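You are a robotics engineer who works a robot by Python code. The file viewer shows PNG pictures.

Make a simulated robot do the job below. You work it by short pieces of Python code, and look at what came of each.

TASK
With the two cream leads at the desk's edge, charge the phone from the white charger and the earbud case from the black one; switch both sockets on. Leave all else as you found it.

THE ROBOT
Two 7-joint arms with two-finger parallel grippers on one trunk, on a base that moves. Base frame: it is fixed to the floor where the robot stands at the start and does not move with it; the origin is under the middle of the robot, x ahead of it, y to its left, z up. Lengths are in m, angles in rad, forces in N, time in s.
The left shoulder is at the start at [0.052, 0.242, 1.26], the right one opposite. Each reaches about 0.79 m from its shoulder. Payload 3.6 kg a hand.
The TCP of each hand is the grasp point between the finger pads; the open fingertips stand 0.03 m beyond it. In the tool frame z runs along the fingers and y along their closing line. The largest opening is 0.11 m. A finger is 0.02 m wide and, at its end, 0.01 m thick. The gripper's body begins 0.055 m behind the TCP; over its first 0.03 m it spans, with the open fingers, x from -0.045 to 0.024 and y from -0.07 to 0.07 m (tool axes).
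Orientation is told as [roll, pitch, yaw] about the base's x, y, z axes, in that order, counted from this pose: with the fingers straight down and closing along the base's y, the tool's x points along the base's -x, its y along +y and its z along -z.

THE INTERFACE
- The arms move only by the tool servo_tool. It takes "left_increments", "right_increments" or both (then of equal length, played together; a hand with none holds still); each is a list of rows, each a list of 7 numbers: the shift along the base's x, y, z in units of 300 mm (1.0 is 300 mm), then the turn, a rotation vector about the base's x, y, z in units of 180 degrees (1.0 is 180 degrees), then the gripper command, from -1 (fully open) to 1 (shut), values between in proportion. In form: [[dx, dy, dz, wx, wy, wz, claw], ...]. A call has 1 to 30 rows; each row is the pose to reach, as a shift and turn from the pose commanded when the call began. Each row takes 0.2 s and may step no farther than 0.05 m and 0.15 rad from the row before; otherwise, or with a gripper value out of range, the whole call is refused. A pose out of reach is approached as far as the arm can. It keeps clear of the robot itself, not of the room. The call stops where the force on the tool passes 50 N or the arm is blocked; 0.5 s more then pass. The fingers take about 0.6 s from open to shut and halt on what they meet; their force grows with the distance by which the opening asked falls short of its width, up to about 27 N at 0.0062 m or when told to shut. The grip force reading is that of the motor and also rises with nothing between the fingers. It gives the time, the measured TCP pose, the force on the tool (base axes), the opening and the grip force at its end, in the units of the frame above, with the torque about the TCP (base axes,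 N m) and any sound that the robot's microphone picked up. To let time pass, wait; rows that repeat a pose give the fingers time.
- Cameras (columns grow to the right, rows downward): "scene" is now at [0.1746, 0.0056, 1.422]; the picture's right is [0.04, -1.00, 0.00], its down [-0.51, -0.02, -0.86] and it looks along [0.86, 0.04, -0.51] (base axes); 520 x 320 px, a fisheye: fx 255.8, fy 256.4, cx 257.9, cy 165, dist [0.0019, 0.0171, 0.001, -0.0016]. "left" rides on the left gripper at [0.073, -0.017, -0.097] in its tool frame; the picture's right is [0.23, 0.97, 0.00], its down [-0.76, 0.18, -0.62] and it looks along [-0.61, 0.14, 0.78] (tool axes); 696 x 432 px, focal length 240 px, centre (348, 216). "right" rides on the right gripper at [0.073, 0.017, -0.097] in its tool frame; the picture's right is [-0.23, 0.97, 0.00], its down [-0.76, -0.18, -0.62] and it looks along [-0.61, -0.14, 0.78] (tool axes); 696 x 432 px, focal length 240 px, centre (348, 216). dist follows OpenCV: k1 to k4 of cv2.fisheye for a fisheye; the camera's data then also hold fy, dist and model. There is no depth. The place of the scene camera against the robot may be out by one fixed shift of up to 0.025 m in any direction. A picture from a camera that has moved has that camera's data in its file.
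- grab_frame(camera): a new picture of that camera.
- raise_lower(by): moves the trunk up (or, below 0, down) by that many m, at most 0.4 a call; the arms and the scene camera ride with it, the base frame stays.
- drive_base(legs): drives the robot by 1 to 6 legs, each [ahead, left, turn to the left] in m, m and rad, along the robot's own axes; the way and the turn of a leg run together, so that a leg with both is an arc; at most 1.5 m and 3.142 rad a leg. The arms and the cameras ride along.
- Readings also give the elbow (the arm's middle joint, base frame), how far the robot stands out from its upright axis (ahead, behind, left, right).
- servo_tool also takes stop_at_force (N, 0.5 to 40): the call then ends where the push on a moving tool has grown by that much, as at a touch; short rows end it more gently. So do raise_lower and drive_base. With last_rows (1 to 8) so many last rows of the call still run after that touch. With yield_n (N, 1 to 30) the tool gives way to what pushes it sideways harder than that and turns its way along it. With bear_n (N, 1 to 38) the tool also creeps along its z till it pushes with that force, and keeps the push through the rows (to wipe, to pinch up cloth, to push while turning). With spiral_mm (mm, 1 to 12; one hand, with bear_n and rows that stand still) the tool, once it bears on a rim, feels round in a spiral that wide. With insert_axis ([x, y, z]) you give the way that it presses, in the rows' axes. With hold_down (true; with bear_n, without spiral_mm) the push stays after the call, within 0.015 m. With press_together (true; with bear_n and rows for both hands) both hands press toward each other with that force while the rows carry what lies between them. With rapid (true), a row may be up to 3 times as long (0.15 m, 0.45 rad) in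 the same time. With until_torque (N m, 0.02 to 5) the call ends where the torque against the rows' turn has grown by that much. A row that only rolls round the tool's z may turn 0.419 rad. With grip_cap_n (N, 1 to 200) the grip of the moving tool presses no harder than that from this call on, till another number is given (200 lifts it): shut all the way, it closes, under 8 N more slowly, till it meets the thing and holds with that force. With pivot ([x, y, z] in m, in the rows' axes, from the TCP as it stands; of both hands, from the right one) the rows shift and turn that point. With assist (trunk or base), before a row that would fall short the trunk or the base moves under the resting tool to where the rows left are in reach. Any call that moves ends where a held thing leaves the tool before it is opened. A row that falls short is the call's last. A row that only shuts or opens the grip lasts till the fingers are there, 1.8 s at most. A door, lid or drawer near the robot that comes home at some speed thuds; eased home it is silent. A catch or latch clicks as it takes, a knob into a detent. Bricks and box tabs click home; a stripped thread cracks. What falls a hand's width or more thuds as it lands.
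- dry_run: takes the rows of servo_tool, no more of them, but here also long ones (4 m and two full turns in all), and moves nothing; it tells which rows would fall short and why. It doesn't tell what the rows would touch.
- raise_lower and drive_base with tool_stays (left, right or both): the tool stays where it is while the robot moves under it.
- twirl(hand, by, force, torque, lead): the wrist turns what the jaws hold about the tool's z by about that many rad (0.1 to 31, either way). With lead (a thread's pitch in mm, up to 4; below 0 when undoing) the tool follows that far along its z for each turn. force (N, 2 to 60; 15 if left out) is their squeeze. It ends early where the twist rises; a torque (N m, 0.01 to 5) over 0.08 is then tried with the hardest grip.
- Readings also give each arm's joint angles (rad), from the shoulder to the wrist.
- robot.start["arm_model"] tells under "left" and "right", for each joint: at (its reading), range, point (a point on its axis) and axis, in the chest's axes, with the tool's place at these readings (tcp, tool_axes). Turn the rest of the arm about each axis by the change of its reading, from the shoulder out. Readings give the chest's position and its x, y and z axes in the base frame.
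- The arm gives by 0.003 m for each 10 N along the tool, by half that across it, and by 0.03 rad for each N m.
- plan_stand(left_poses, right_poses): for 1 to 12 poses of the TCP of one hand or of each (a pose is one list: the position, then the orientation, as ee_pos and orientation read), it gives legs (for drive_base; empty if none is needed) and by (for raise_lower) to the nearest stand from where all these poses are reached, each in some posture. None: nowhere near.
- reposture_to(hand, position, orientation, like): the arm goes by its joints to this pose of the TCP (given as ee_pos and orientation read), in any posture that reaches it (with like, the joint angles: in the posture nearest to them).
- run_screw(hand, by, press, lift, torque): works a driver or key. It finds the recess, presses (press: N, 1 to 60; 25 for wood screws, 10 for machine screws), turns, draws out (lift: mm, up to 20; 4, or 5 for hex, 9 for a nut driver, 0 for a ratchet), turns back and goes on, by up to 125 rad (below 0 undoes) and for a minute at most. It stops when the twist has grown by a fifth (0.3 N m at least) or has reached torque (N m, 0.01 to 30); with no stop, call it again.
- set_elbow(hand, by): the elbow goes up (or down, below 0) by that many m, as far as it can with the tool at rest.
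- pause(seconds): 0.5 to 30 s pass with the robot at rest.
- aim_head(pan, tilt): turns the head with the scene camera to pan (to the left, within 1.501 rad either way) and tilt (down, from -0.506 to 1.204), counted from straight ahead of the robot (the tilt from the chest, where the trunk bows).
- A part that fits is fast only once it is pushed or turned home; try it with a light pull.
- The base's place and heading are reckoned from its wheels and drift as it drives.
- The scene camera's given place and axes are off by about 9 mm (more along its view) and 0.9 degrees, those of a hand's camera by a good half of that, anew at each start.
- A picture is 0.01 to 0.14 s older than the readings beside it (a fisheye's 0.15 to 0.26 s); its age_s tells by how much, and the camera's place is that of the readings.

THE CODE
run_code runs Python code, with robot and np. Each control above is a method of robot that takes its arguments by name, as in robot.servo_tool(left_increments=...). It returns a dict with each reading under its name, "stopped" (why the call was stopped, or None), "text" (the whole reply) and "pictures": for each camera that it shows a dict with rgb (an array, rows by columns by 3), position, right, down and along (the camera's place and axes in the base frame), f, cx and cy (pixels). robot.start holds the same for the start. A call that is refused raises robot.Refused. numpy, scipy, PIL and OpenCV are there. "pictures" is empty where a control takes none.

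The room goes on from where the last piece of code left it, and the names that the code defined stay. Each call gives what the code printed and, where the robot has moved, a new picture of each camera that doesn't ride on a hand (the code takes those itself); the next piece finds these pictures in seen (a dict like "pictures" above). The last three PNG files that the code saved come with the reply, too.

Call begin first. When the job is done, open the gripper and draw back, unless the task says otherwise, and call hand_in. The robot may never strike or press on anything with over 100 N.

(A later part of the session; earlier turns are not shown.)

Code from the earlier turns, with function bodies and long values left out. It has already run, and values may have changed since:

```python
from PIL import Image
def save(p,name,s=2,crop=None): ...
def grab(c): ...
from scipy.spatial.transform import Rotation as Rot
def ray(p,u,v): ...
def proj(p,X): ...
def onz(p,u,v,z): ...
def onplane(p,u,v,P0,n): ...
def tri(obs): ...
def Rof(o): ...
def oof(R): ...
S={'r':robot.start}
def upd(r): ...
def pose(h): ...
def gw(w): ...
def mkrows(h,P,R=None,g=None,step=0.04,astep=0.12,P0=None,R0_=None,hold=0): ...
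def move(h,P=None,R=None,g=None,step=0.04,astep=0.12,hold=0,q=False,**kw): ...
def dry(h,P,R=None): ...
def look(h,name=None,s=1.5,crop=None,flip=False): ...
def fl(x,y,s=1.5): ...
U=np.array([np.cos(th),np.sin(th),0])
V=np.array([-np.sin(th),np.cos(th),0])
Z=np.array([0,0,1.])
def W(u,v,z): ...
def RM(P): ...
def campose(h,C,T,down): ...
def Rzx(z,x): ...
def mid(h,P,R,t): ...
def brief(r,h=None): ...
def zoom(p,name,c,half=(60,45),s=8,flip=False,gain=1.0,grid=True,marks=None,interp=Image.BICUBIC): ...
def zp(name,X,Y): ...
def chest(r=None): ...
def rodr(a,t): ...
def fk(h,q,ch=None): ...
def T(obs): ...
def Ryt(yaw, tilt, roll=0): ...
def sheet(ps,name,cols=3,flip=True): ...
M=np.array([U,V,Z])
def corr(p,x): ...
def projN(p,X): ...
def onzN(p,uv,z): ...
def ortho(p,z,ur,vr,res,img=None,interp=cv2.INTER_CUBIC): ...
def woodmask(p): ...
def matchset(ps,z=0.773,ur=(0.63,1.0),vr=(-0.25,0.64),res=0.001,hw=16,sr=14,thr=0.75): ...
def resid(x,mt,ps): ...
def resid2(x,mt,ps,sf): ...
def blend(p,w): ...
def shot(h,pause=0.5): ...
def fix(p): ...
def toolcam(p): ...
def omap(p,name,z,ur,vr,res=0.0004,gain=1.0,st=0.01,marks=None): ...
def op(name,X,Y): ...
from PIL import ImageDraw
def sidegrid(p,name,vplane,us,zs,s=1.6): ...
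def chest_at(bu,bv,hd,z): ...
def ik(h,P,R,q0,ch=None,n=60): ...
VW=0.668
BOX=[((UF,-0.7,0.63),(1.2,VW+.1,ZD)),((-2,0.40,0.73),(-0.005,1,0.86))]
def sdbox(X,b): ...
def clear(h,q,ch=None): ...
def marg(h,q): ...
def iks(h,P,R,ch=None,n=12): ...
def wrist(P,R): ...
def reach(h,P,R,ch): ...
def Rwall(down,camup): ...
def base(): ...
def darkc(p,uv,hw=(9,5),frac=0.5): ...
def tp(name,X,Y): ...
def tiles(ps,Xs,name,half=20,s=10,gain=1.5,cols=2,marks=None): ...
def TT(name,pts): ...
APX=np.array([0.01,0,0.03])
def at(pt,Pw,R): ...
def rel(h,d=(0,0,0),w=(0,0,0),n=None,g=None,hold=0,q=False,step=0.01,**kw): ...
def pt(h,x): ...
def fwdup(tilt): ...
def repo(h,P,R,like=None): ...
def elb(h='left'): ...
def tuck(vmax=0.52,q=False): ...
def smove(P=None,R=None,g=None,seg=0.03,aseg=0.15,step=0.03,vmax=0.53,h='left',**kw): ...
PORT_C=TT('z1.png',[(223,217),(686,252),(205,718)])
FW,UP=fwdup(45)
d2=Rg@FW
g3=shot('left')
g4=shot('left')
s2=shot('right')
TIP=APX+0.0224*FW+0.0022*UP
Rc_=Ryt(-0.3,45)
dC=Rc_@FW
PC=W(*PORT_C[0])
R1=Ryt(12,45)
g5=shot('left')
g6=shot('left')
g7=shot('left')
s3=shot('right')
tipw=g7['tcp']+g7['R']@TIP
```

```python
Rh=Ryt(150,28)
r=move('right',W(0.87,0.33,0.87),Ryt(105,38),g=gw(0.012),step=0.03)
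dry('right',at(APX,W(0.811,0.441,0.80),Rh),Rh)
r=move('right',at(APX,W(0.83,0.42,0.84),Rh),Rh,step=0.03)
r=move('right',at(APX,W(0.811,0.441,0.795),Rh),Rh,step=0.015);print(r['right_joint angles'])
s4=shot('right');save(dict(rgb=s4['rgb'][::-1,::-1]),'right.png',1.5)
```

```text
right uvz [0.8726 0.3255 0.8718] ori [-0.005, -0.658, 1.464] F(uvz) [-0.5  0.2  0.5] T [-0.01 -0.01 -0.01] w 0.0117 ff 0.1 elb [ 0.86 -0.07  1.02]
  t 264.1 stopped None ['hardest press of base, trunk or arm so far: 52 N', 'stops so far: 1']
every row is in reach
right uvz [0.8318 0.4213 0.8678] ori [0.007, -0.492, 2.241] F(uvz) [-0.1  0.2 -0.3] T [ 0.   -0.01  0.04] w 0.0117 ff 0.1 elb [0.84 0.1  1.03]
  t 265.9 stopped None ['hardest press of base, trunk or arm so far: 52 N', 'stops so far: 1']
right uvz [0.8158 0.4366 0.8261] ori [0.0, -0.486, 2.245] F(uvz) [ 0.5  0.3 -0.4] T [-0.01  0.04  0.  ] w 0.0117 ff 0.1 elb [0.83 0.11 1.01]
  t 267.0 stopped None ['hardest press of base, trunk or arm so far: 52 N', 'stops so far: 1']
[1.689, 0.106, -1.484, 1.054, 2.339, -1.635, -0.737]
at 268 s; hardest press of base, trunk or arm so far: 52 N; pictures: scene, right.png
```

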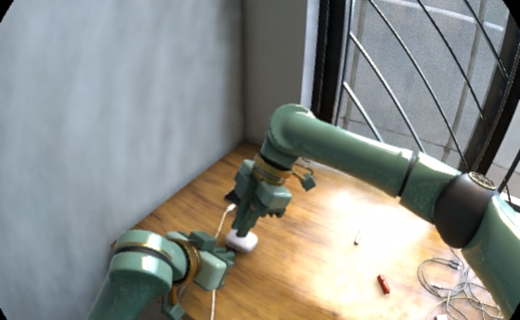

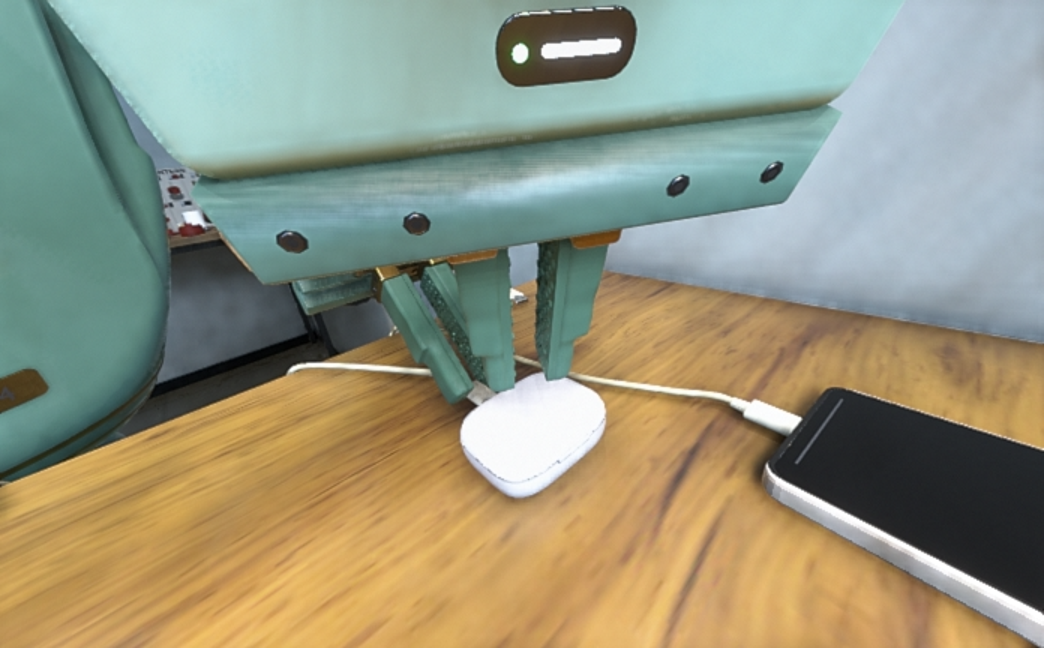

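```python
r=rel('right',W(0,0,-0.018),n=24,stop_at_force=3);print(pt('right',APX))
if r['stopped']:
    r=rel('right',n=6,bear_n=18,insert_axis=[0,0,-1],hold_down=True)
    g8=shot('left');brief(S['r'])
    tiles([toolcam(g7),toolcam(g8)],TIP,'z1.png',28,10,2.0)
```

```text
right uvz [0.8169 0.4369 0.8152] ori [-0.001, -0.486, 2.243] F(uvz) [ 0.1 -0.4  0.7] T [-0.03  0.01 -0.03] w 0.0117 ff 0.1 elb [0.83 0.11 1.  ]
  t 271.4 stopped stopped in row 17 (right hand): the force on the tool changed by as much as was asked; the commanded pose now lies on the row's line, as far along as the tool got ['hardest press of base, trunk or arm so far: 52 N', 'stops so far: 1', "stopped in row 17 (right hand): the force on the tool changed by as much as was asked; the commanded pose now lies on the row's line, as far along as the tool got"]
[0.8125 0.4395 0.784 ]
right uvz [0.8165 0.4376 0.8139] ori [-0.007, -0.491, 2.245] F(uvz) [ 1.2 -1.6 17.5] T [-0.04  0.06  0.04] w 0.0117 ff 0.0 elb [0.83 0.11 1.  ]
  t 272.9 stopped None ['hardest press of base, trunk or arm so far: 52 N', 'stops so far: 1']
left uvz [0.7417 0.4415 0.7931] ori [0.002, -0.786, -0.385] F(uvz) [-0.2 -1.2  1.4] T [ 0.01 -0.01  0.06] w 0.0096 ff 27.5 elb [0.37 0.49 0.76]
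right uvz [0.8165 0.4376 0.8139] ori [-0.007, -0.491, 2.245] F(uvz) [ 1.5 -0.4 18.3] T [-0.02  0.08  0.03] w 0.0117 ff 0.2 elb [0.83 0.11 1.  ]
  t 273.4 stopped None ['hardest press of base, trunk or arm so far: 52 N', 'stops so far: 1']
at 273 s; hardest press of base, trunk or arm so far: 52 N; pictures: scene, z1.png
```

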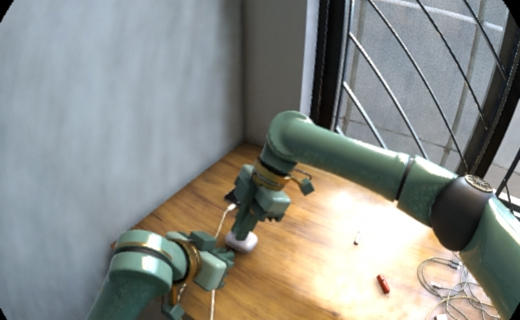

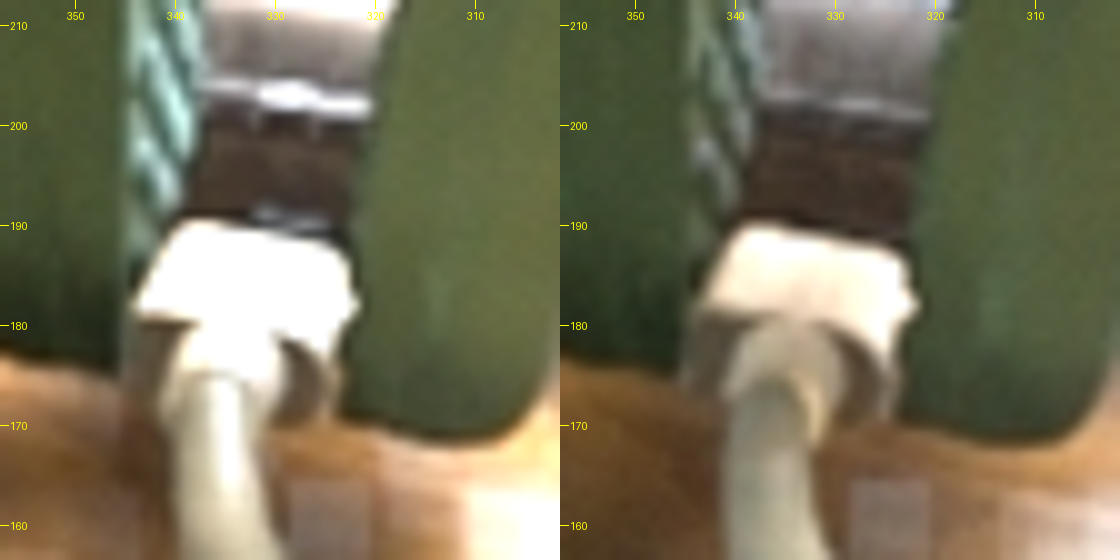

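```python
r=rel('left',dC*0.005-0.0004*Z,n=3,q=True)
r=rel('left',dC*0.011,n=22,stop_at_force=4);print(pt('left',TIP))
r=rel('left',n=10,bear_n=14,spiral_mm=2,insert_axis=[float(x) for x in dC]);print(pt('left',TIP))
g9=shot('left');s5=shot('right');brief(S['r']);print(pt('left',TIP))
tiles([g9,s5],PC-0.003*dC,'z1.png',30,9,1.2)
```

```text
left uvz [0.7512 0.4426 0.7917] ori [0.001, -0.781, -0.384] F(uvz) [-2.4  0.  -0.5] T [-0.01  0.07  0.02] w 0.0096 ff 27.3 elb [0.38 0.49 0.77]
  t 277.9 stopped stopped in row 12 (left hand): the force on the tool changed by as much as was asked; the commanded pose now lies on the row's line, as far along as the tool got ['hardest press of base, trunk or arm so far: 52 N', 'stops so far: 1', "stopped in row 12 (left hand): the force on the tool changed by as much as was asked; the commanded pose now lies on the row's line, as far along as the tool got"]
[0.7876 0.4423 0.7655]
left uvz [0.7608 0.4436 0.7916] ori [-0.046, -0.755, -0.357] F(uvz) [-4.  -0.8 -1. ] T [ 0.03  0.06 -0.04] w 0.0096 ff 27.2 elb [0.39 0.49 0.77]
  t 293.8 stopped stopped in row 10 (left hand): it sank and bears again, or is held from two sides; the commanded pose is now the measured one ['the left tool went since the first touch: [0.0083, -0.0021, 0.0008]', 'heard: snap', 'hardest press of base, trunk or arm so far: 52 N', 'stops so far: 1', 'stopped in row 10 (left hand): it sank and bears again, or is held from two sides; the commanded pose is now the measured one']
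[0.7965 0.4422 0.7645]
left uvz [0.7608 0.4436 0.7916] ori [-0.046, -0.755, -0.357] F(uvz) [-3.1 -1.3 -1. ] T [ 0.01  0.05 -0.06] w 0.0096 ff 27.5 elb [0.4  0.49 0.77]
right uvz [0.8174 0.4376 0.8141] ori [-0.014, -0.485, 2.24] F(uvz) [ 4.6  0.4 19.6] T [ 0.01 -0.03 -0.07] w 0.0116 ff 0.0 elb [0.83 0.11 1.  ]
  t 294.8 stopped None ['hardest press of base, trunk or arm so far: 52 N', 'stops so far: 1']
[0.7965 0.4422 0.7645]
at 295 s; hardest press of base, trunk or arm so far: 52 N; pictures: scene, z1.png
```

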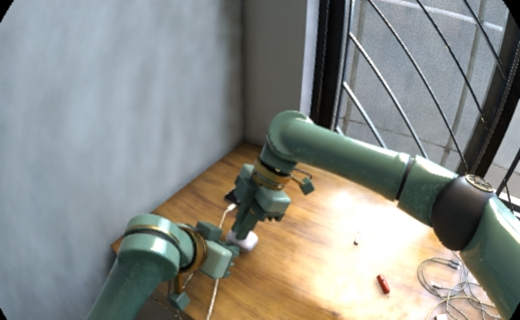

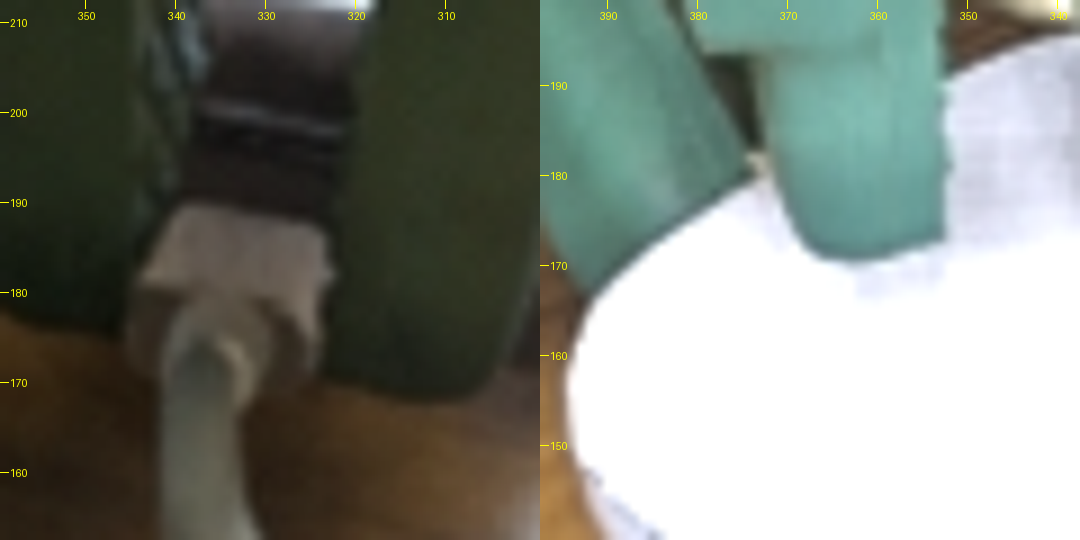

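```python
for k in range(6):
    r=rel('left',-dC*0.0007,hold=3,q=True);F=RM(r['left_wrist_force']);print(k,np.round(F,1),pt('left',TIP),[l for l in r['text'].split('\n') if 'heard' in l])
    if F[0]>2.0:break
r=rel('left',dC*0.0014,hold=2,q=True)
r=rel('left',g=gw(0.013),hold=2,q=True)
r=rel('left',g=gw(0.022),hold=2)
r=rel('left',-dC*0.015+0.012*Z,step=0.005,q=True)
r=rel('left',0.03*Z,step=0.01)
r=rel('right',0.008*Z,step=0.002,q=True)
r=rel('right',0.04*Z+0.02*U-0.02*V,step=0.02)
r=move('right',W(0.86,0.33,0.88),Ryt(105,38),g=-1,step=0.03)
r=move('right',W(0.79,0.34,0.85),Ryt(85,30),step=0.03)
s6=shot('right');save(dict(rgb=s6['rgb'][::-1,::-1]),'right.png',1.5)
zoom(s6,'z1.png',proj(s6,PC),(45,30),12,True,1.0)
```

```text
0 [-2.3  2.1 -0.4] [0.7963 0.4422 0.7643] []
1 [ 0.3 -0.1 -0.9] [0.7963 0.4421 0.7644] []
2 [ 3.4 -0.5  1.1] [0.7962 0.4421 0.7644] []
left uvz [0.76   0.4435 0.7921] ori [-0.045, -0.755, -0.36] F(uvz) [-1.5 -0.9 -0.3] T [-0.03  0.07  0.01] w 0.0218 ff 0.1 elb [0.4  0.49 0.77]
  t 300.0 stopped None ['hardest press of base, trunk or arm so far: 52 N', 'stops so far: 1']
left uvz [0.7446 0.443  0.8329] ori [-0.043, -0.757, -0.357] F(uvz) [-0.3 -0.6  1. ] T [-0.03 -0.01 -0.02] w 0.0218 ff 0.0 elb [0.41 0.49 0.78]
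  t 302.3 stopped None ['hardest press of base, trunk or arm so far: 52 N', 'stops so far: 1']
right uvz [0.8364 0.4182 0.855 ] ori [-0.004, -0.483, 2.243] F(uvz) [-0.   1.2 -0.2] T [-0.01  0.03  0.  ] w 0.0117 ff 0.0 elb [0.84 0.09 1.02]
  t 304.8 stopped None ['hardest press of base, trunk or arm so far: 52 N', 'stops so far: 1']
right uvz [0.8588 0.3278 0.8783] ori [0.003, -0.669, 1.453] F(uvz) [-0.3  0.3  0. ] T [-0.02 -0.05  0.03] w 0.1092 ff 0.1 elb [ 0.86 -0.07  1.03]
  t 306.7 stopped None ['hardest press of base, trunk or arm so far: 52 N', 'stops so far: 1']
right uvz [0.7908 0.3397 0.8489] ori [-0.005, -0.521, 1.106] F(uvz) [-0.8 -0.2  0.4] T [ 0.   -0.03  0.01] w 0.1092 ff 0.0 elb [ 0.87 -0.03  1.05]
  t 307.9 stopped None ['hardest press of base, trunk or arm so far: 52 N', 'stops so far: 1']
at 308 s; hardest press of base, trunk or arm so far: 52 N; pictures: scene, right.png, z1.png
```

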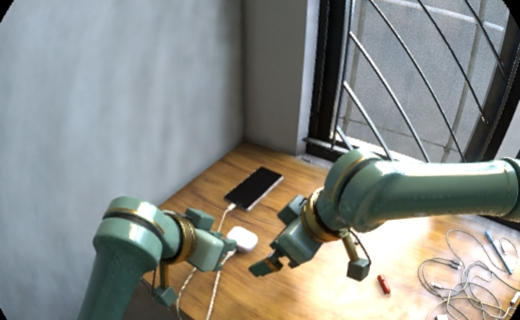

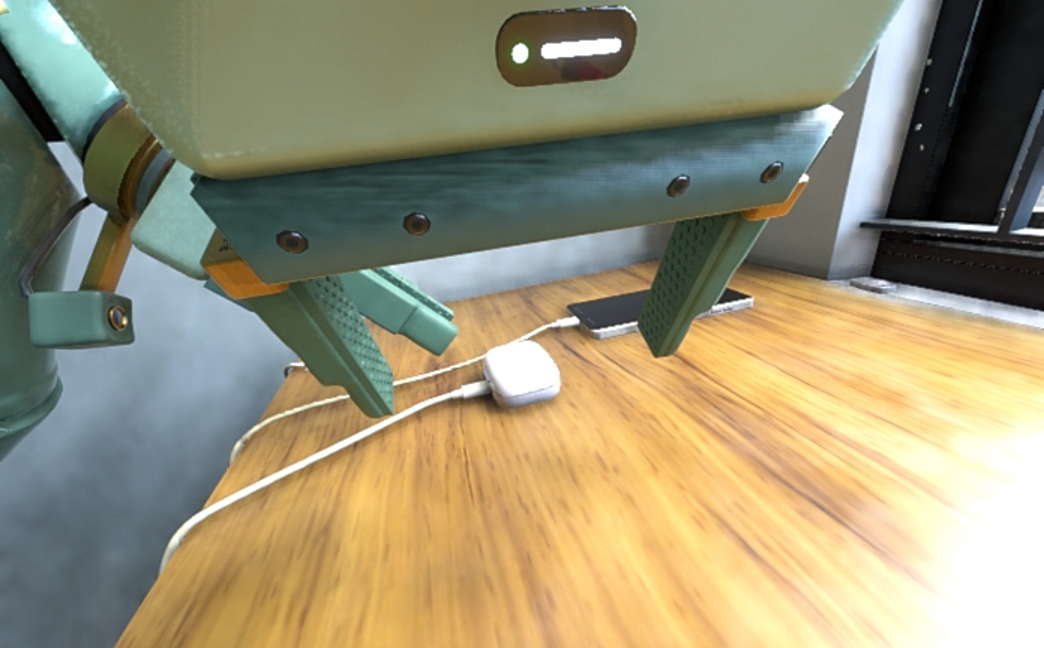

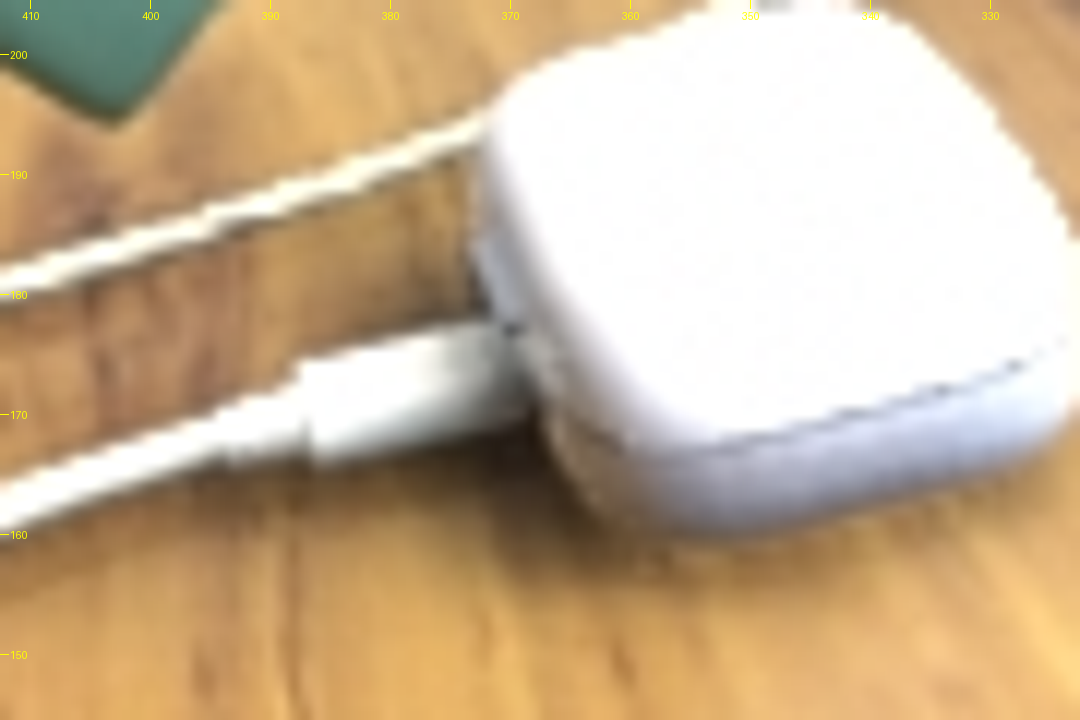

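```python
r=move('right',W(0.84,0.15,0.95),Ryt(50,25),step=0.03)
r=move('right',W(0.84,0.02,0.98),Ryt(25,25),step=0.03)
r=smove(W(0.76,0.42,0.90),Ryt(10,60),vmax=0.5)
r=upd(robot.drive_base(legs=[[-0.16,0,0]]));brief(r);print(base())
r=upd(robot.drive_base(legs=[[0,0,-np.radians(base()[2])]]));brief(r);print(base())
r=upd(robot.aim_head(pan=0.6,tilt=0.55))
p9=grab('scene');zoom(p9,'z1.png',(240,215),(110,100),5,False,1.3)
```

```text
right uvz [0.839  0.1516 0.9512] ori [0.006, -0.439, 0.499] F(uvz) [ 0.3 -0.2 -0.5] T [ 0.02  0.02 -0.02] w 0.1092 ff 0.1 elb [ 0.82 -0.2   1.11]
  t 310.4 stopped None ['hardest press of base, trunk or arm so far: 52 N', 'stops so far: 1']
right uvz [0.8414 0.0659 0.9683] ori [0.005, -0.433, 0.21] F(uvz) [-0.5 -1.  -0.4] T [ 0.01 -0.03  0.02] w 0.1092 ff 0.0 elb [ 0.76 -0.27  1.09]
  t 311.7 stopped None ['right hand out of reach, approached as far as the arm can: row 4 (row 4: joint 4 at its end (1 is at the shoulder); short by 0.018 m and 0.052 rad)', 'hardest press of base, trunk or arm so far: 52 N', 'stops so far: 1']
left uvz [0.7576 0.4169 0.8999] ori [0.008, -1.049, -0.207] F(uvz) [ 0.7 -0.4 -0.6] T [-0.    0.03  0.01] w 0.0218 ff 0.1 elb [0.43 0.47 0.77]
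  t 315.0 stopped None ['hardest press of base, trunk or arm so far: 52 N', 'stops so far: 1']
left uvz [0.6172 0.3434 0.9003] ori [0.01, -1.05, -0.202] F(uvz) [-0.2 -0.7  1. ] T [0. 0. 0.] w 0.0218 ff 0.0 elb [0.29 0.39 0.77]
right uvz [ 0.7004 -0.0122  0.9703] ori [0.004, -0.432, 0.215] F(uvz) [0.2 0.4 0.2] T [ 0.02 -0.01 -0.01] w 0.1092 ff 0.1 elb [ 0.63 -0.34  1.09]
  t 316.6 stopped None ['hardest press of base, trunk or arm so far: 52 N', 'stops so far: 1']
(np.float64(0.194374584860331), np.float64(0.039701017120144254), np.float64(29.12033867523995))
left uvz [0.7114 0.103  0.8998] ori [0.012, -1.052, -0.703] F(uvz) [ 0.4 -0.   0.1] T [ 0.01 -0.02 -0.01] w 0.0218 ff 0.1 elb [0.45 0.3  0.77]
right uvz [ 0.6162 -0.2488  0.9703] ori [0.004, -0.433, -0.285] F(uvz) [-0.7 -0.2  0.4] T [ 0.    0.   -0.01] w 0.1092 ff 0.0 elb [ 0.39 -0.5   1.09]
  t 318.3 stopped None ['hardest press of base, trunk or arm so far: 52 N', 'stops so far: 1']
(np.float64(0.19203446522939113), np.float64(0.03963904847573642), np.float64(0.6443362572380367))
at 320 s; hardest press of base, trunk or arm so far: 52 N; pictures: scene, z1.png
```

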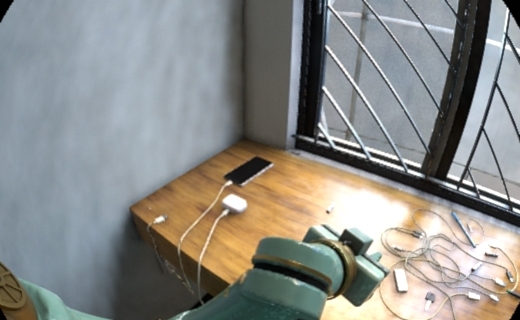

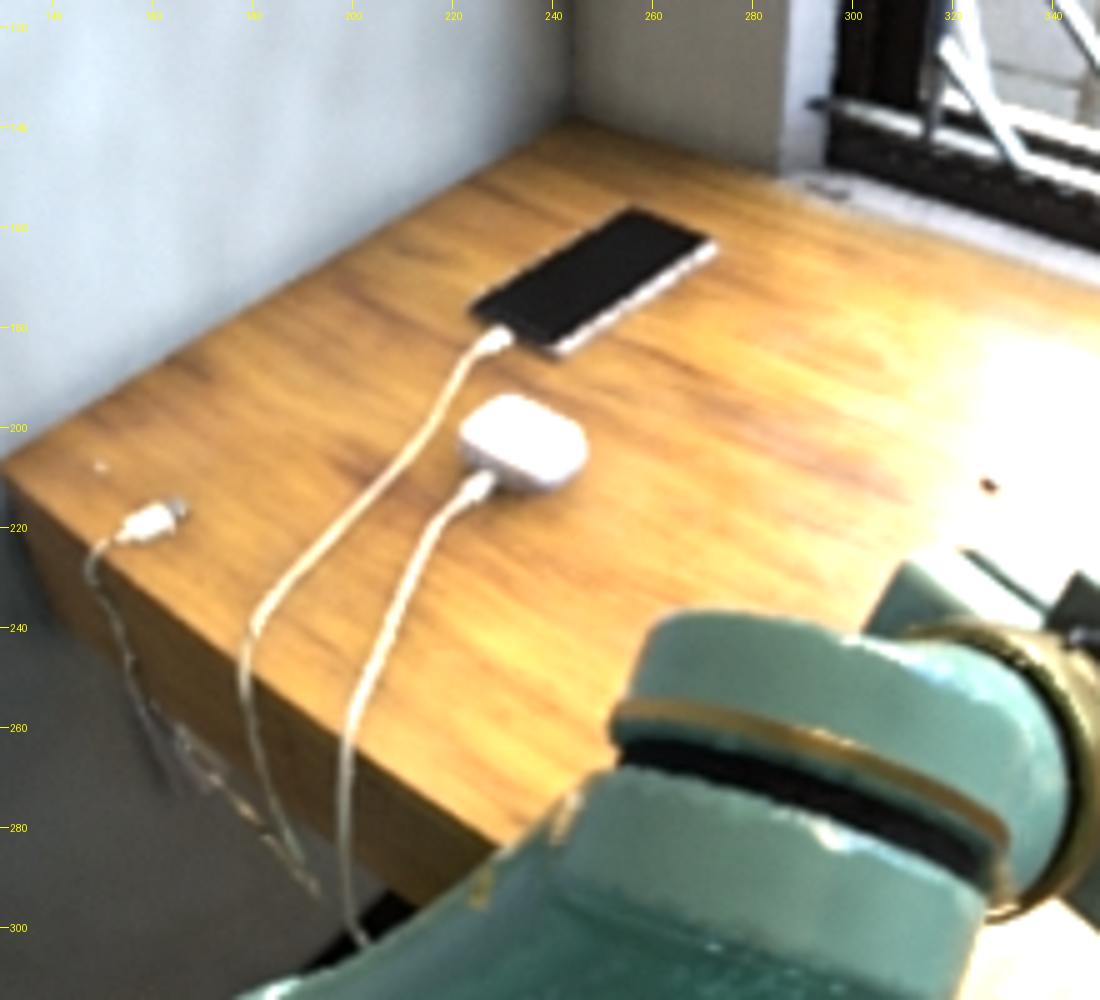

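```python
UF=0.618
def clear(h,q,ch=None,det=False):
    p,Rr,pts,axs=fk(h,q,ch);out=[]
    for a,b,rad in ((pts[1],pts[3],0.068),(pts[3],pts[4],0.068),(pts[4],pts[5],0.052),(pts[5],pts[6],0.05)):
        X=(a+np.linspace(0,1,12)[:,None]*(b-a))@M.T
        out.append([VW-X[:,1].max()-rad]+[sdbox(X,bx).min()-rad for bx in BOX])
    out=np.array(out)
    return out.min(0) if det else out.min()
def qn(h='left'): return np.array(S['r'][h+'_joint angles'])
def gmove(P=None,R=None,g=None,seg=0.03,aseg=0.15,step=0.03,cmin=0.015,h='left',log=False,**kw):
    p,Rc=pose(h);P=p if P is None else np.asarray(P);R=Rc if R is None else R
    n=max(1,int(np.ceil(max(np.linalg.norm(P-p)/seg,np.linalg.norm(Rot.from_matrix(R@Rc.T).as_rotvec())/aseg))))
    for i in range(n):
        Pm,Rm=mid(h,P,R,1/(n-i));c0=clear(h,qn(h));q=ik(h,Pm,Rm,qn(h))
        if q is not None and clear(h,q)<cmin and clear(h,q)<c0: print('GUARD predicted',i,n,clear(h,q,det=True),np.round(elb(h),3));brief(S['r'],h);return None
        r=move(h,Pm,Rm,g=g,step=step,q=True,**kw);c=clear(h,qn(h))
        if log: print('   ',np.round(RM(r[h+'_ee_pos']),3),np.round(elb(h),3),np.round(clear(h,qn(h),det=True),3),qn(h))
        if r['stopped'] or 'out of reach' in r['text'] or (c<cmin and c<c0-0.001): print('GUARD',i,n,clear(h,qn(h),det=True));brief(r,h);return None
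    brief(r,h);print('  clear(wall,desk,shelf)',np.round(clear(h,qn(h),det=True),3),qn(h));return r
_b=brief
def brief(r,h=None):
    r=dict(r);r['text']='\n'.join(l for l in r['text'].split('\n') if not l.startswith(('stopped in','stops so far: 1','hardest press of base, trunk or arm so far: 52')));_b(r,h)
r=upd(robot.drive_base(legs=[[-0.15,0,0]]));brief(r);print(base())
r=gmove(W(0.54,0.25,0.82),Ryt(0,60))
r=move('right',W(0.50,-0.25,1.0),Ryt(5,25))
r=upd(robot.raise_lower(by=r['trunk travel left (down, up)'][0]));brief(r);print(RM(r['chest position']),r['chest axes'],r['trunk travel left (down, up)'],r['stands out'],clear('left',qn(),det=True))
p9=grab('scene');zoom(p9,'z1.png',(260,215),(110,100),5,False,1.3)
```

```text
left uvz [0.5613 0.1005 0.9002] ori [0.008, -1.051, -0.704] F(uvz) [-0.1  0.3 -1.5] T [ 0.01 -0.02  0.  ] w 0.0218 ff 0.1 elb [0.29 0.3  0.77]
right uvz [ 0.4639 -0.2488  0.9706] ori [0.003, -0.433, -0.287] F(uvz) [ 1.3 -0.3  0.3] T [-0.03  0.01 -0.03] w 0.1092 ff 0.1 elb [ 0.24 -0.51  1.09]
  t 321.1 stopped None []
(np.float64(0.04109126081367247), np.float64(0.041658711990923886), np.float64(0.41515313918570723))
left uvz [0.54   0.252  0.8176] ori [-0.009, -1.05, -0.369] F(uvz) [-0.1 -0.3  0.5] T [-0.01  0.03  0.02] w 0.0218 ff 0.0 elb [0.18 0.42 0.77]
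  t 324.9 stopped None []
  clear(wall,desk,shelf) [0.181 0.183 0.116] [ 0.274  0.49  -0.403  2.457  0.34  -1.583  1.108]
right uvz [ 0.4992 -0.2483  0.9996] ori [0.002, -0.438, -0.282] F(uvz) [-0.2 -0.5 -0.2] T [0.01 0.04 0.  ] w 0.1092 ff 0.0 elb [ 0.27 -0.49  1.11]
  t 325.8 stopped None []
left uvz [0.5508 0.2521 0.5725] ori [-0.018, -0.839, -0.366] F(uvz) [0. 1. 0.] T [ 0.02 -0.01  0.01] w 0.0218 ff 0.1 elb [0.18 0.38 0.59]
right uvz [ 0.5258 -0.2502  0.7938] ori [0.011, -0.328, -0.292] F(uvz) [ 0.3  0.9 -0.3] T [-0.01 -0.02  0.  ] w 0.1092 ff 0.0 elb [ 0.33 -0.5   0.9 ]
  t 328.5 stopped None ['the left hand was carried 0.01 m aside', 'the right hand was carried 0.028 m aside']
[0.2288 0.0409 0.8864] [[0.7975, -0.3084, -0.5185], [0.3608, 0.9327, 0.0001], [0.4835, -0.1871, 0.8551]] [0.0, 0.763] [0.539, 0.304, 0.405, 0.608] [0.2208 0.12   0.1456]
at 328 s; hardest press of base, trunk or arm so far: 52 N; pictures: scene, z1.png
```

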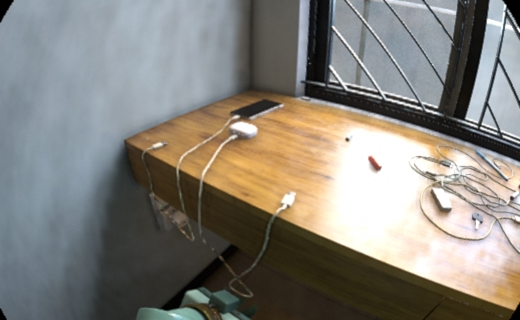

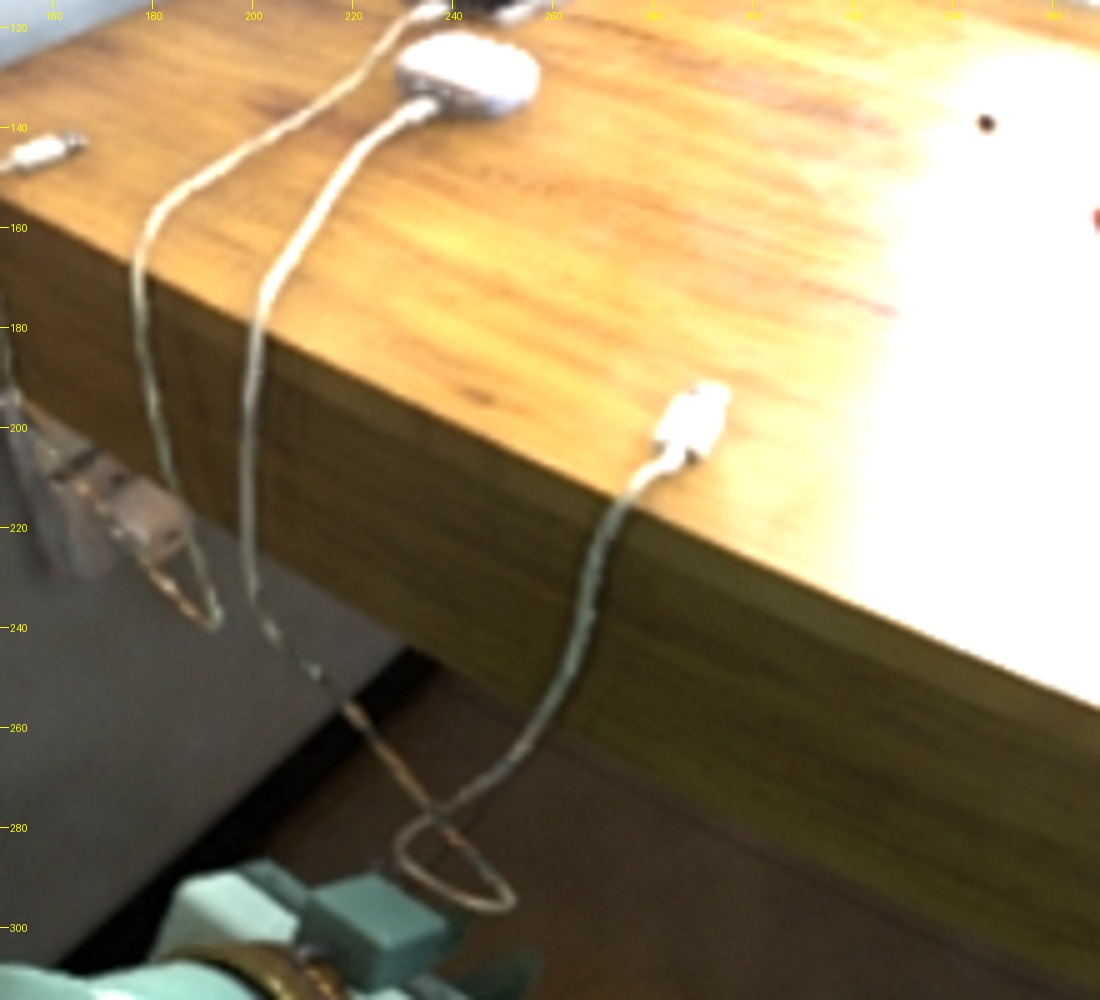

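```python
CH=[(1.2609,0.033,5.1),(1.1405,0.066,11.1),(1.0614,0.105,16.5),(0.9637,0.148,24.2),(0.8864,0.188,31.2)]
r=gmove(W(0.51,0.33,0.52),Ryt(5,65),g=-1)
l1=shot('left');save(dict(rgb=l1['rgb'][::-1,::-1]),'left.png',1.5)
print(S['r']['right_joint angles'])
for P,R in [(W(0.50,-0.26,0.86),Ryt(-85,-70)),(W(0.50,-0.30,0.74),Ryt(95,45)),(W(0.48,-0.25,0.70),Ryt(80,45))]: dry('right',P,R)
```

```text
left uvz [0.5099 0.3282 0.5198] ori [-0.009, -1.136, -0.281] F(uvz) [ 0.4 -0.2  0.5] T [ 0.03 -0.02  0.  ] w 0.11 ff 0.0 elb [0.07 0.41 0.65]
  t 331.5 stopped None []
  clear(wall,desk,shelf) [0.193 0.189 0.039] [-0.215  0.426 -0.11   2.321 -0.431 -0.651  1.11 ]
[2.274, 1.388, -1.302, 2.499, 2.311, -1.99, 1.691]
right hand would fall short: row 4, 5, 6, 7 (row 4: joint 5 at its end (1 is at the shoulder); short by 0.011 m and 0.297 rad; another posture of the arm reaches the last pose; with assist the robot looks for a place from which the rows are in reach)
every row is in reach
right hand would fall short: row 1, 2, 3, 4, 5 (row 1: joint 4 at its end (1 is at the shoulder); short by 0.017 m and 0.209 rad; another posture of the arm reaches the last pose; with assist the robot looks for a place from which the rows are in reach)
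at 332 s; hardest press of base, trunk or arm so far: 52 N; pictures: scene, left.png
```

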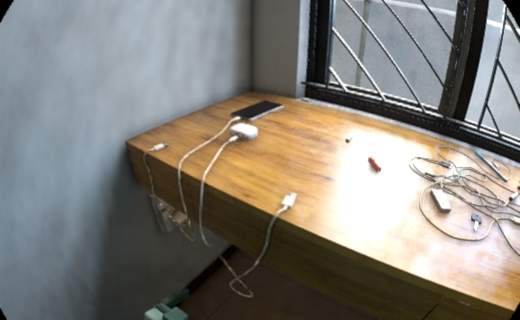

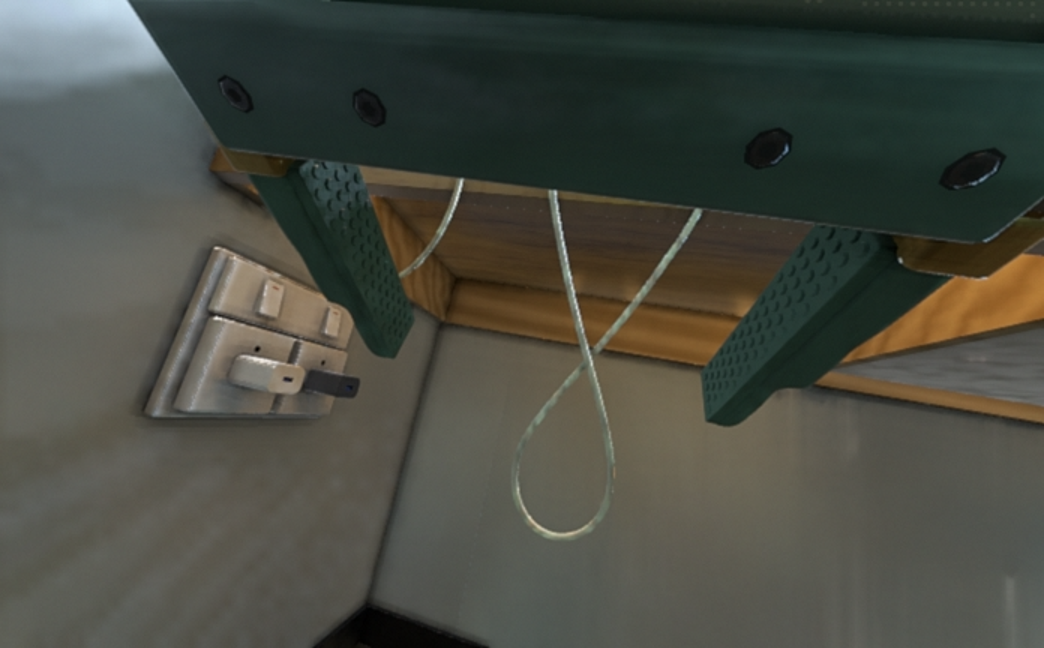

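```python
for q_ in [(560,538),(592,355),(515,480),(612,480),(553,190),(700,210),(400,275),(460,180)]: print(q_,RM(onplane(l1,*fl(*q_),W(0.61,0,0),U)))
r=gmove(W(0.48,0.30,0.60),Ryt(-50,50))
if r: r=gmove(W(0.46,0.30,0.62),Ryt(-100,45))
l2=shot('left')
def sidegrid(p,name,vplane,us,zs,s=1.6,gain=1.5):
    im=Image.fromarray(np.clip(p['rgb'][::-1,::-1]*gain,0,255).astype(np.uint8)).resize((int(696*s),int(432*s)));d=ImageDraw.Draw(im)
    for u in us:
        for z in zs:
            X=W(u,vplane,z)
            if (X-p['position'])@p['along']>0.05:
                x,y=(np.array([695.5,431.5])-proj(p,X))*s;d.ellipse([x-2,y-2,x+2,y+2],fill=(255,0,0));d.text((x+3,y),'%.1f,%.1f'%(u,z),fill=(255,255,0))
    im.save(name)
sidegrid(l2,'z1.png',0.04,np.arange(0.1,0.71,0.1),np.arange(0.1,1.0,0.1))
```

```text
(560, 538) [0.61   0.3172 0.4302]
(592, 355) [0.61   0.3164 0.5259]
(515, 480) [0.61   0.3457 0.4515]
(612, 480) [0.61   0.2961 0.4634]
(553, 190) [0.61   0.3582 0.629 ]
(700, 210) [0.61   0.2681 0.6231]
(400, 275) [0.61   0.4481 0.5568]
(460, 180) [0.61   0.4244 0.6313]
GUARD 5 7 [0.0082 0.1648 0.142 ]
left uvz [0.4865 0.3061 0.5895] ori [0.026, -0.912, -1.132] F(uvz) [-1.  -1.   0.1] T [-0.02 -0.02  0.  ] w 0.11 ff 0.0 elb [0.2  0.59 0.85]
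  t 336.7 stopped None []
at 337 s; hardest press of base, trunk or arm so far: 52 N; pictures: scene, z1.png
```

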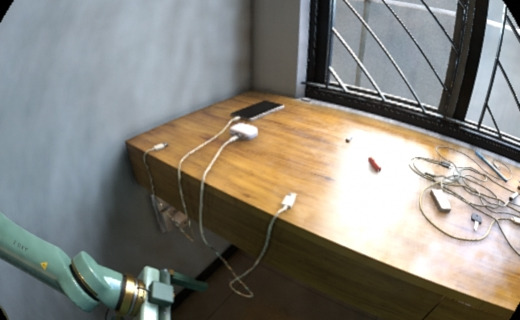

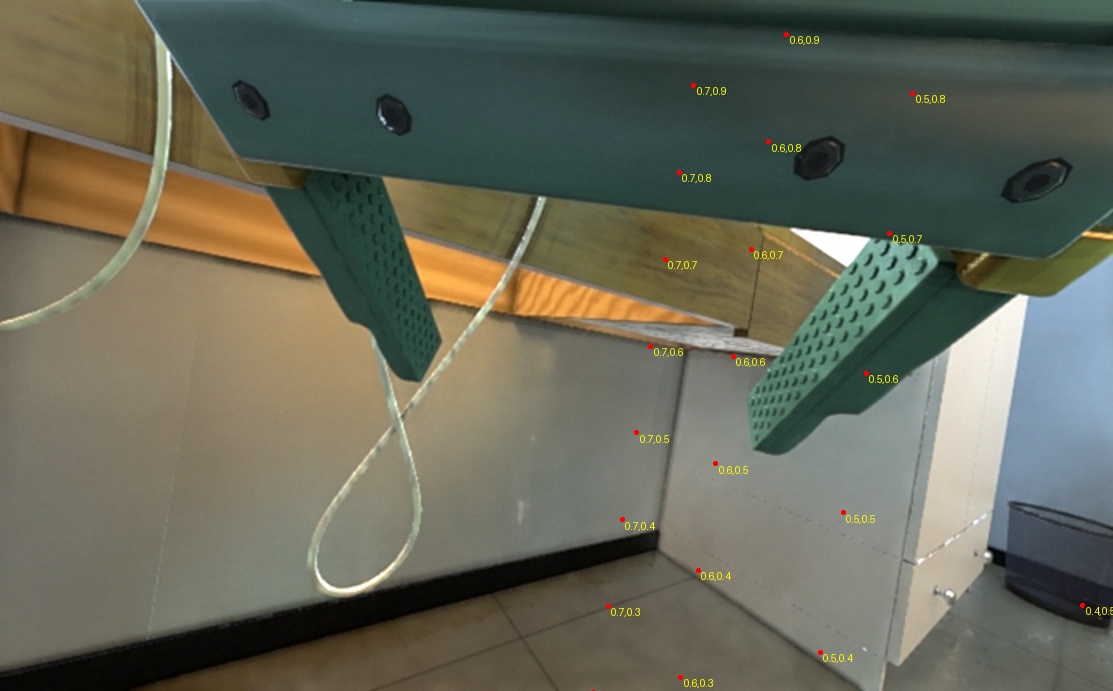

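```python
print(qn())
for by in (-0.08,-0.08):
    r=upd(robot.set_elbow(hand='left',by=by));print(np.round(elb(),3),qn(),np.round(clear('left',qn(),det=True),3))
LOG=[]
def gmove(P=None,R=None,g=None,seg=0.025,aseg=0.12,step=0.03,cmin=0.02,h='left',log=False,**kw):
    p,Rc=pose(h);P=p if P is None else np.asarray(P);R=Rc if R is None else R
    n=max(1,int(np.ceil(max(np.linalg.norm(P-p)/seg,np.linalg.norm(Rot.from_matrix(R@Rc.T).as_rotvec())/aseg))))
    for i in range(n):
        Pm,Rm=mid(h,P,R,1/(n-i));q0=qn(h);c0=clear(h,q0);q=ik(h,Pm,Rm,q0)
        if q is not None and clear(h,q)<cmin and clear(h,q)<c0-0.001: print('GUARD predicted',i,n,clear(h,q,det=True),np.round(elb(h),3));brief(S['r'],h);return None
        r=move(h,Pm,Rm,g=g,step=step,q=True,**kw);c=clear(h,qn(h));LOG.append((q0,qn(h),q,chest()))
        if log: print('   ',np.round(RM(r[h+'_ee_pos']),3),np.round(elb(h),3),'pred',None if q is None else np.round(RM(fk(h,q)[2][3]),3),np.round(clear(h,qn(h),det=True),3),qn(h))
        if r['stopped'] or 'out of reach' in r['text'] or (c<cmin and c<c0-0.001): print('GUARD',i,n,clear(h,qn(h),det=True));brief(r,h);return None
    brief(r,h);print('  clear(wall,desk,shelf)',np.round(clear(h,qn(h),det=True),3),qn(h));return r
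r=gmove(W(0.49,0.24,0.60),Ryt(-75,40),log=True,cmin=0.04)
l2=shot('left');sidegrid(l2,'z1.png',0.04,np.arange(0.1,0.71,0.1),np.arange(0.1,1.0,0.1))
```

```text
[-0.932  1.389  0.628  2.498  0.26  -0.312  0.812]
[0.136 0.557 0.767] [-0.433  1.035  0.328  2.503  1.114 -0.6   -0.044] [0.047 0.164 0.071]
[0.094 0.48  0.683] [-0.236  0.66   0.356  2.505  1.398 -1.037 -0.25 ] [0.121 0.165 0.041]
    [0.485 0.294 0.592] [0.117 0.5   0.691] pred None [0.102 0.155 0.059] [-0.185  0.747  0.307  2.508  1.419 -1.08  -0.216]
    [0.486 0.282 0.59 ] [0.133 0.513 0.694] pred None [0.088 0.146 0.077] [-0.119  0.808  0.241  2.484  1.471 -1.127 -0.236]
    [0.487 0.273 0.595] [0.16  0.531 0.704] pred [0.161 0.527 0.7  ] [0.072 0.136 0.1  ] [-0.038  0.894  0.169  2.484  1.508 -1.169 -0.206]
    [0.487 0.262 0.596] [0.189 0.54  0.71 ] pred [0.189 0.54  0.709] [0.06  0.125 0.127] [ 0.073  0.969  0.068  2.47   1.562 -1.206 -0.192]
    [0.49  0.249 0.598] [0.214 0.546 0.714] pred [0.216 0.547 0.713] [0.054 0.114 0.154] [ 0.216  1.014 -0.056  2.456  1.606 -1.26  -0.183]
    [0.49  0.241 0.599] [0.24  0.55  0.713] pred [0.243 0.549 0.713] [0.051 0.103 0.178] [ 0.363  1.04  -0.178  2.433  1.681 -1.332 -0.178]
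left uvz [0.4896 0.2409 0.5988] ori [-0.003, -0.699, -1.678] F(uvz) [-0.9 -0.  -0.1] T [-0.01 -0.02  0.  ] w 0.11 ff 0.0 elb [0.24 0.55 0.71]
  t 343.5 stopped None []
  clear(wall,desk,shelf) [0.051 0.103 0.178] [ 0.363  1.04  -0.178  2.433  1.681 -1.332 -0.178]
at 344 s; hardest press of base, trunk or arm so far: 52 N; pictures: scene, z1.png
```

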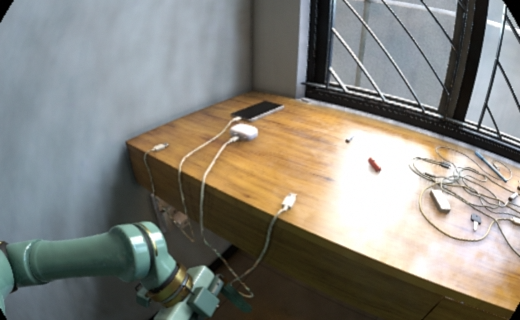

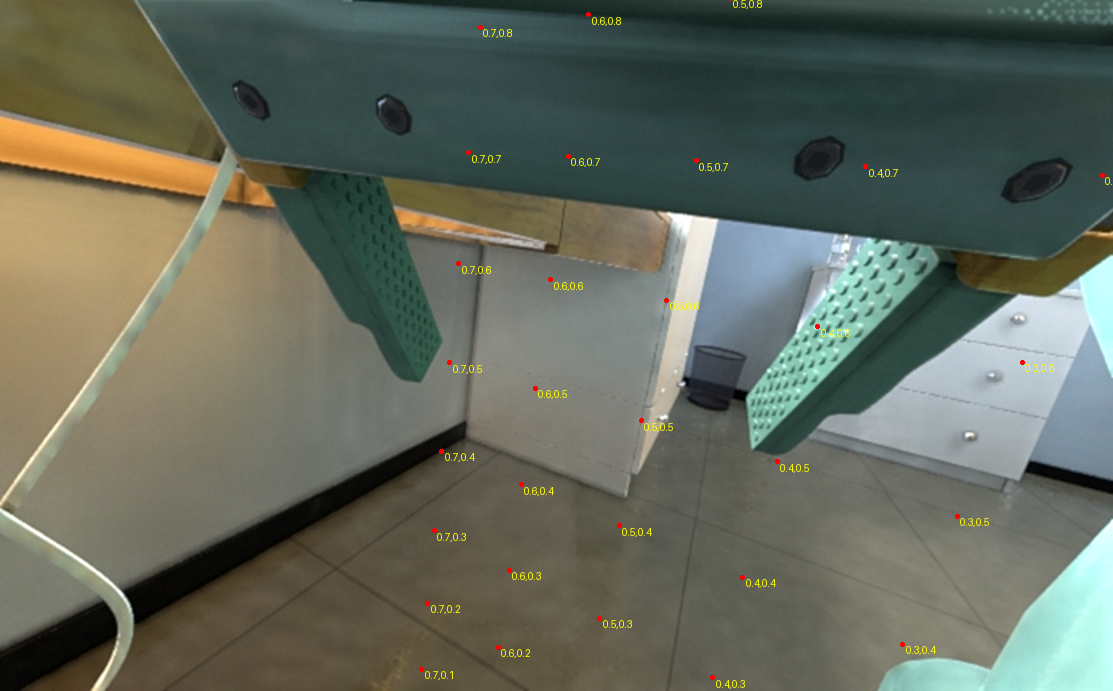

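```python
r=gmove(W(0.52,0.30,0.50),Ryt(-45,55),cmin=0.035)
if r: r=gmove(W(0.53,0.42,0.46),Ryt(5,68),cmin=0.035)
if r: r=gmove(W(0.57,0.50,0.46),Ryt(25,68),g=gw(0.09),cmin=0.035)
l3=shot('left');save(dict(rgb=l3['rgb'][::-1,::-1]),'left.png',1.5)
```

```text
left uvz [0.5185 0.2993 0.5029] ori [-0.007, -0.952, -1.152] F(uvz) [0.6 0.4 0. ] T [-0.01 -0.   -0.01] w 0.11 ff 0.0 elb [0.13 0.47 0.65]
  t 347.1 stopped None []
  clear(wall,desk,shelf) [0.131 0.134 0.087] [-0.042  0.635  0.091  2.155  1.445 -0.866 -0.595]
left uvz [0.5293 0.4199 0.4593] ori [-0.004, -1.188, -0.285] F(uvz) [ 0.  -0.1 -0.6] T [ 0.01  0.02 -0.01] w 0.11 ff 0.0 elb [0.09 0.32 0.61]
  t 352.9 stopped None []
  clear(wall,desk,shelf) [0.208 0.199 0.099] [-0.07   0.082  0.346  1.96   1.094 -0.337 -0.716]
left uvz [0.5724 0.4987 0.4616] ori [0.01, -1.189, 0.054] F(uvz) [-0.8  0.3 -0.5] T [ 0.   -0.01 -0.03] w 0.09 ff 0.1 elb [0.17 0.27 0.57]
  t 355.9 stopped None []
  clear(wall,desk,shelf) [0.173 0.148 0.178] [ 0.234 -0.099  0.562  1.854  0.536 -0.431 -0.265]
at 356 s; hardest press of base, trunk or arm so far: 52 N; pictures: scene, left.png
```

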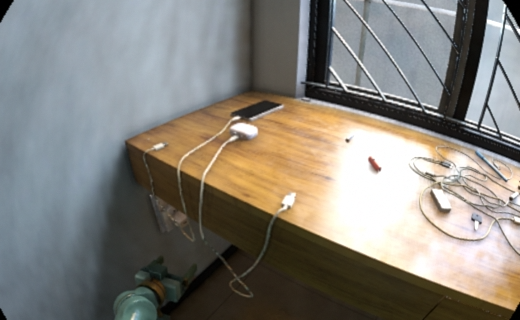

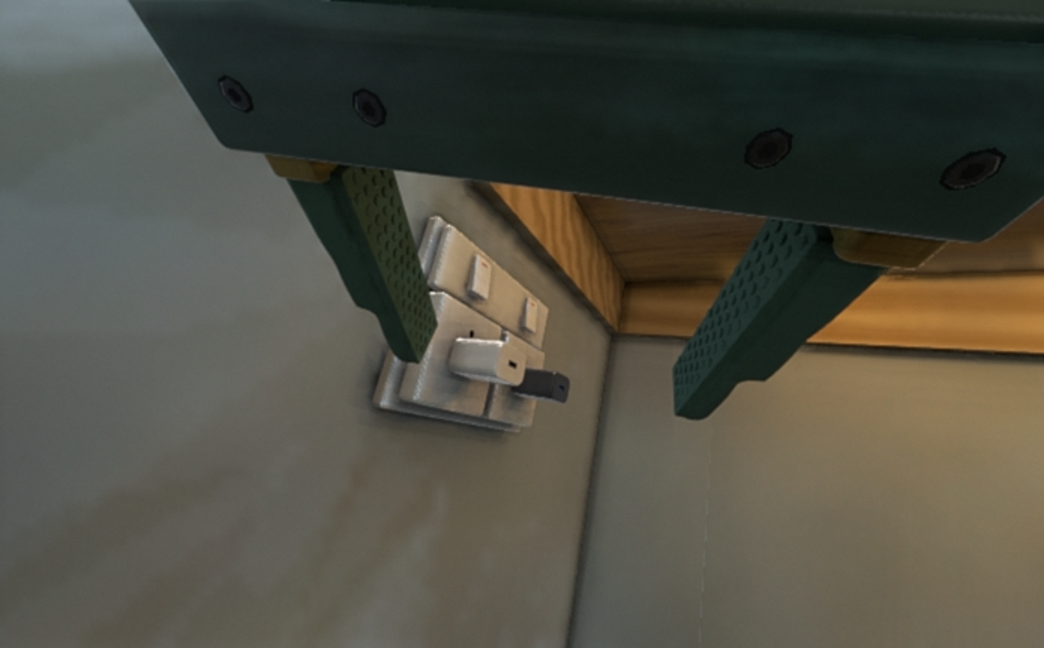

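```python
r=gmove(W(0.61,0.52,0.45),Ryt(35,72),cmin=0.035)
if r: r=gmove(W(0.675,0.535,0.455),Ryt(42,74),g=gw(0.08),cmin=0.035)
l4=shot('left');save(dict(rgb=l4['rgb'][::-1,::-1]),'left.png',1.5)
WP=W(0.7016,0.599,0.4695);BP=W(0.7968,0.6008,0.4692)
tiles([l4,l4],[WP,BP],'z1.png',20,14,2.2,marks=[WP,BP])
```

```text
left uvz [0.6083 0.5191 0.4482] ori [0.008, -1.261, 0.233] F(uvz) [ 0.2 -0.3  0. ] T [-0.01 -0.03  0.01] w 0.09 ff 0.1 elb [0.24 0.23 0.57]
  t 357.7 stopped None []
  clear(wall,desk,shelf) [0.173 0.131 0.209] [ 0.459 -0.209  0.682  1.663  0.326 -0.253 -0.328]
left uvz [0.6766 0.5334 0.4544] ori [-0.025, -1.291, 0.382] F(uvz) [-0.2  0.2  1. ] T [0.03 0.01 0.01] w 0.0801 ff 0.1 elb [0.34 0.22 0.58]
  t 360.2 stopped None []
  clear(wall,desk,shelf) [0.172 0.093 0.209] [ 0.782 -0.271  0.867  1.438  0.11  -0.141 -0.405]
at 361 s; hardest press of base, trunk or arm so far: 52 N; pictures: scene, left.png, z1.png
```

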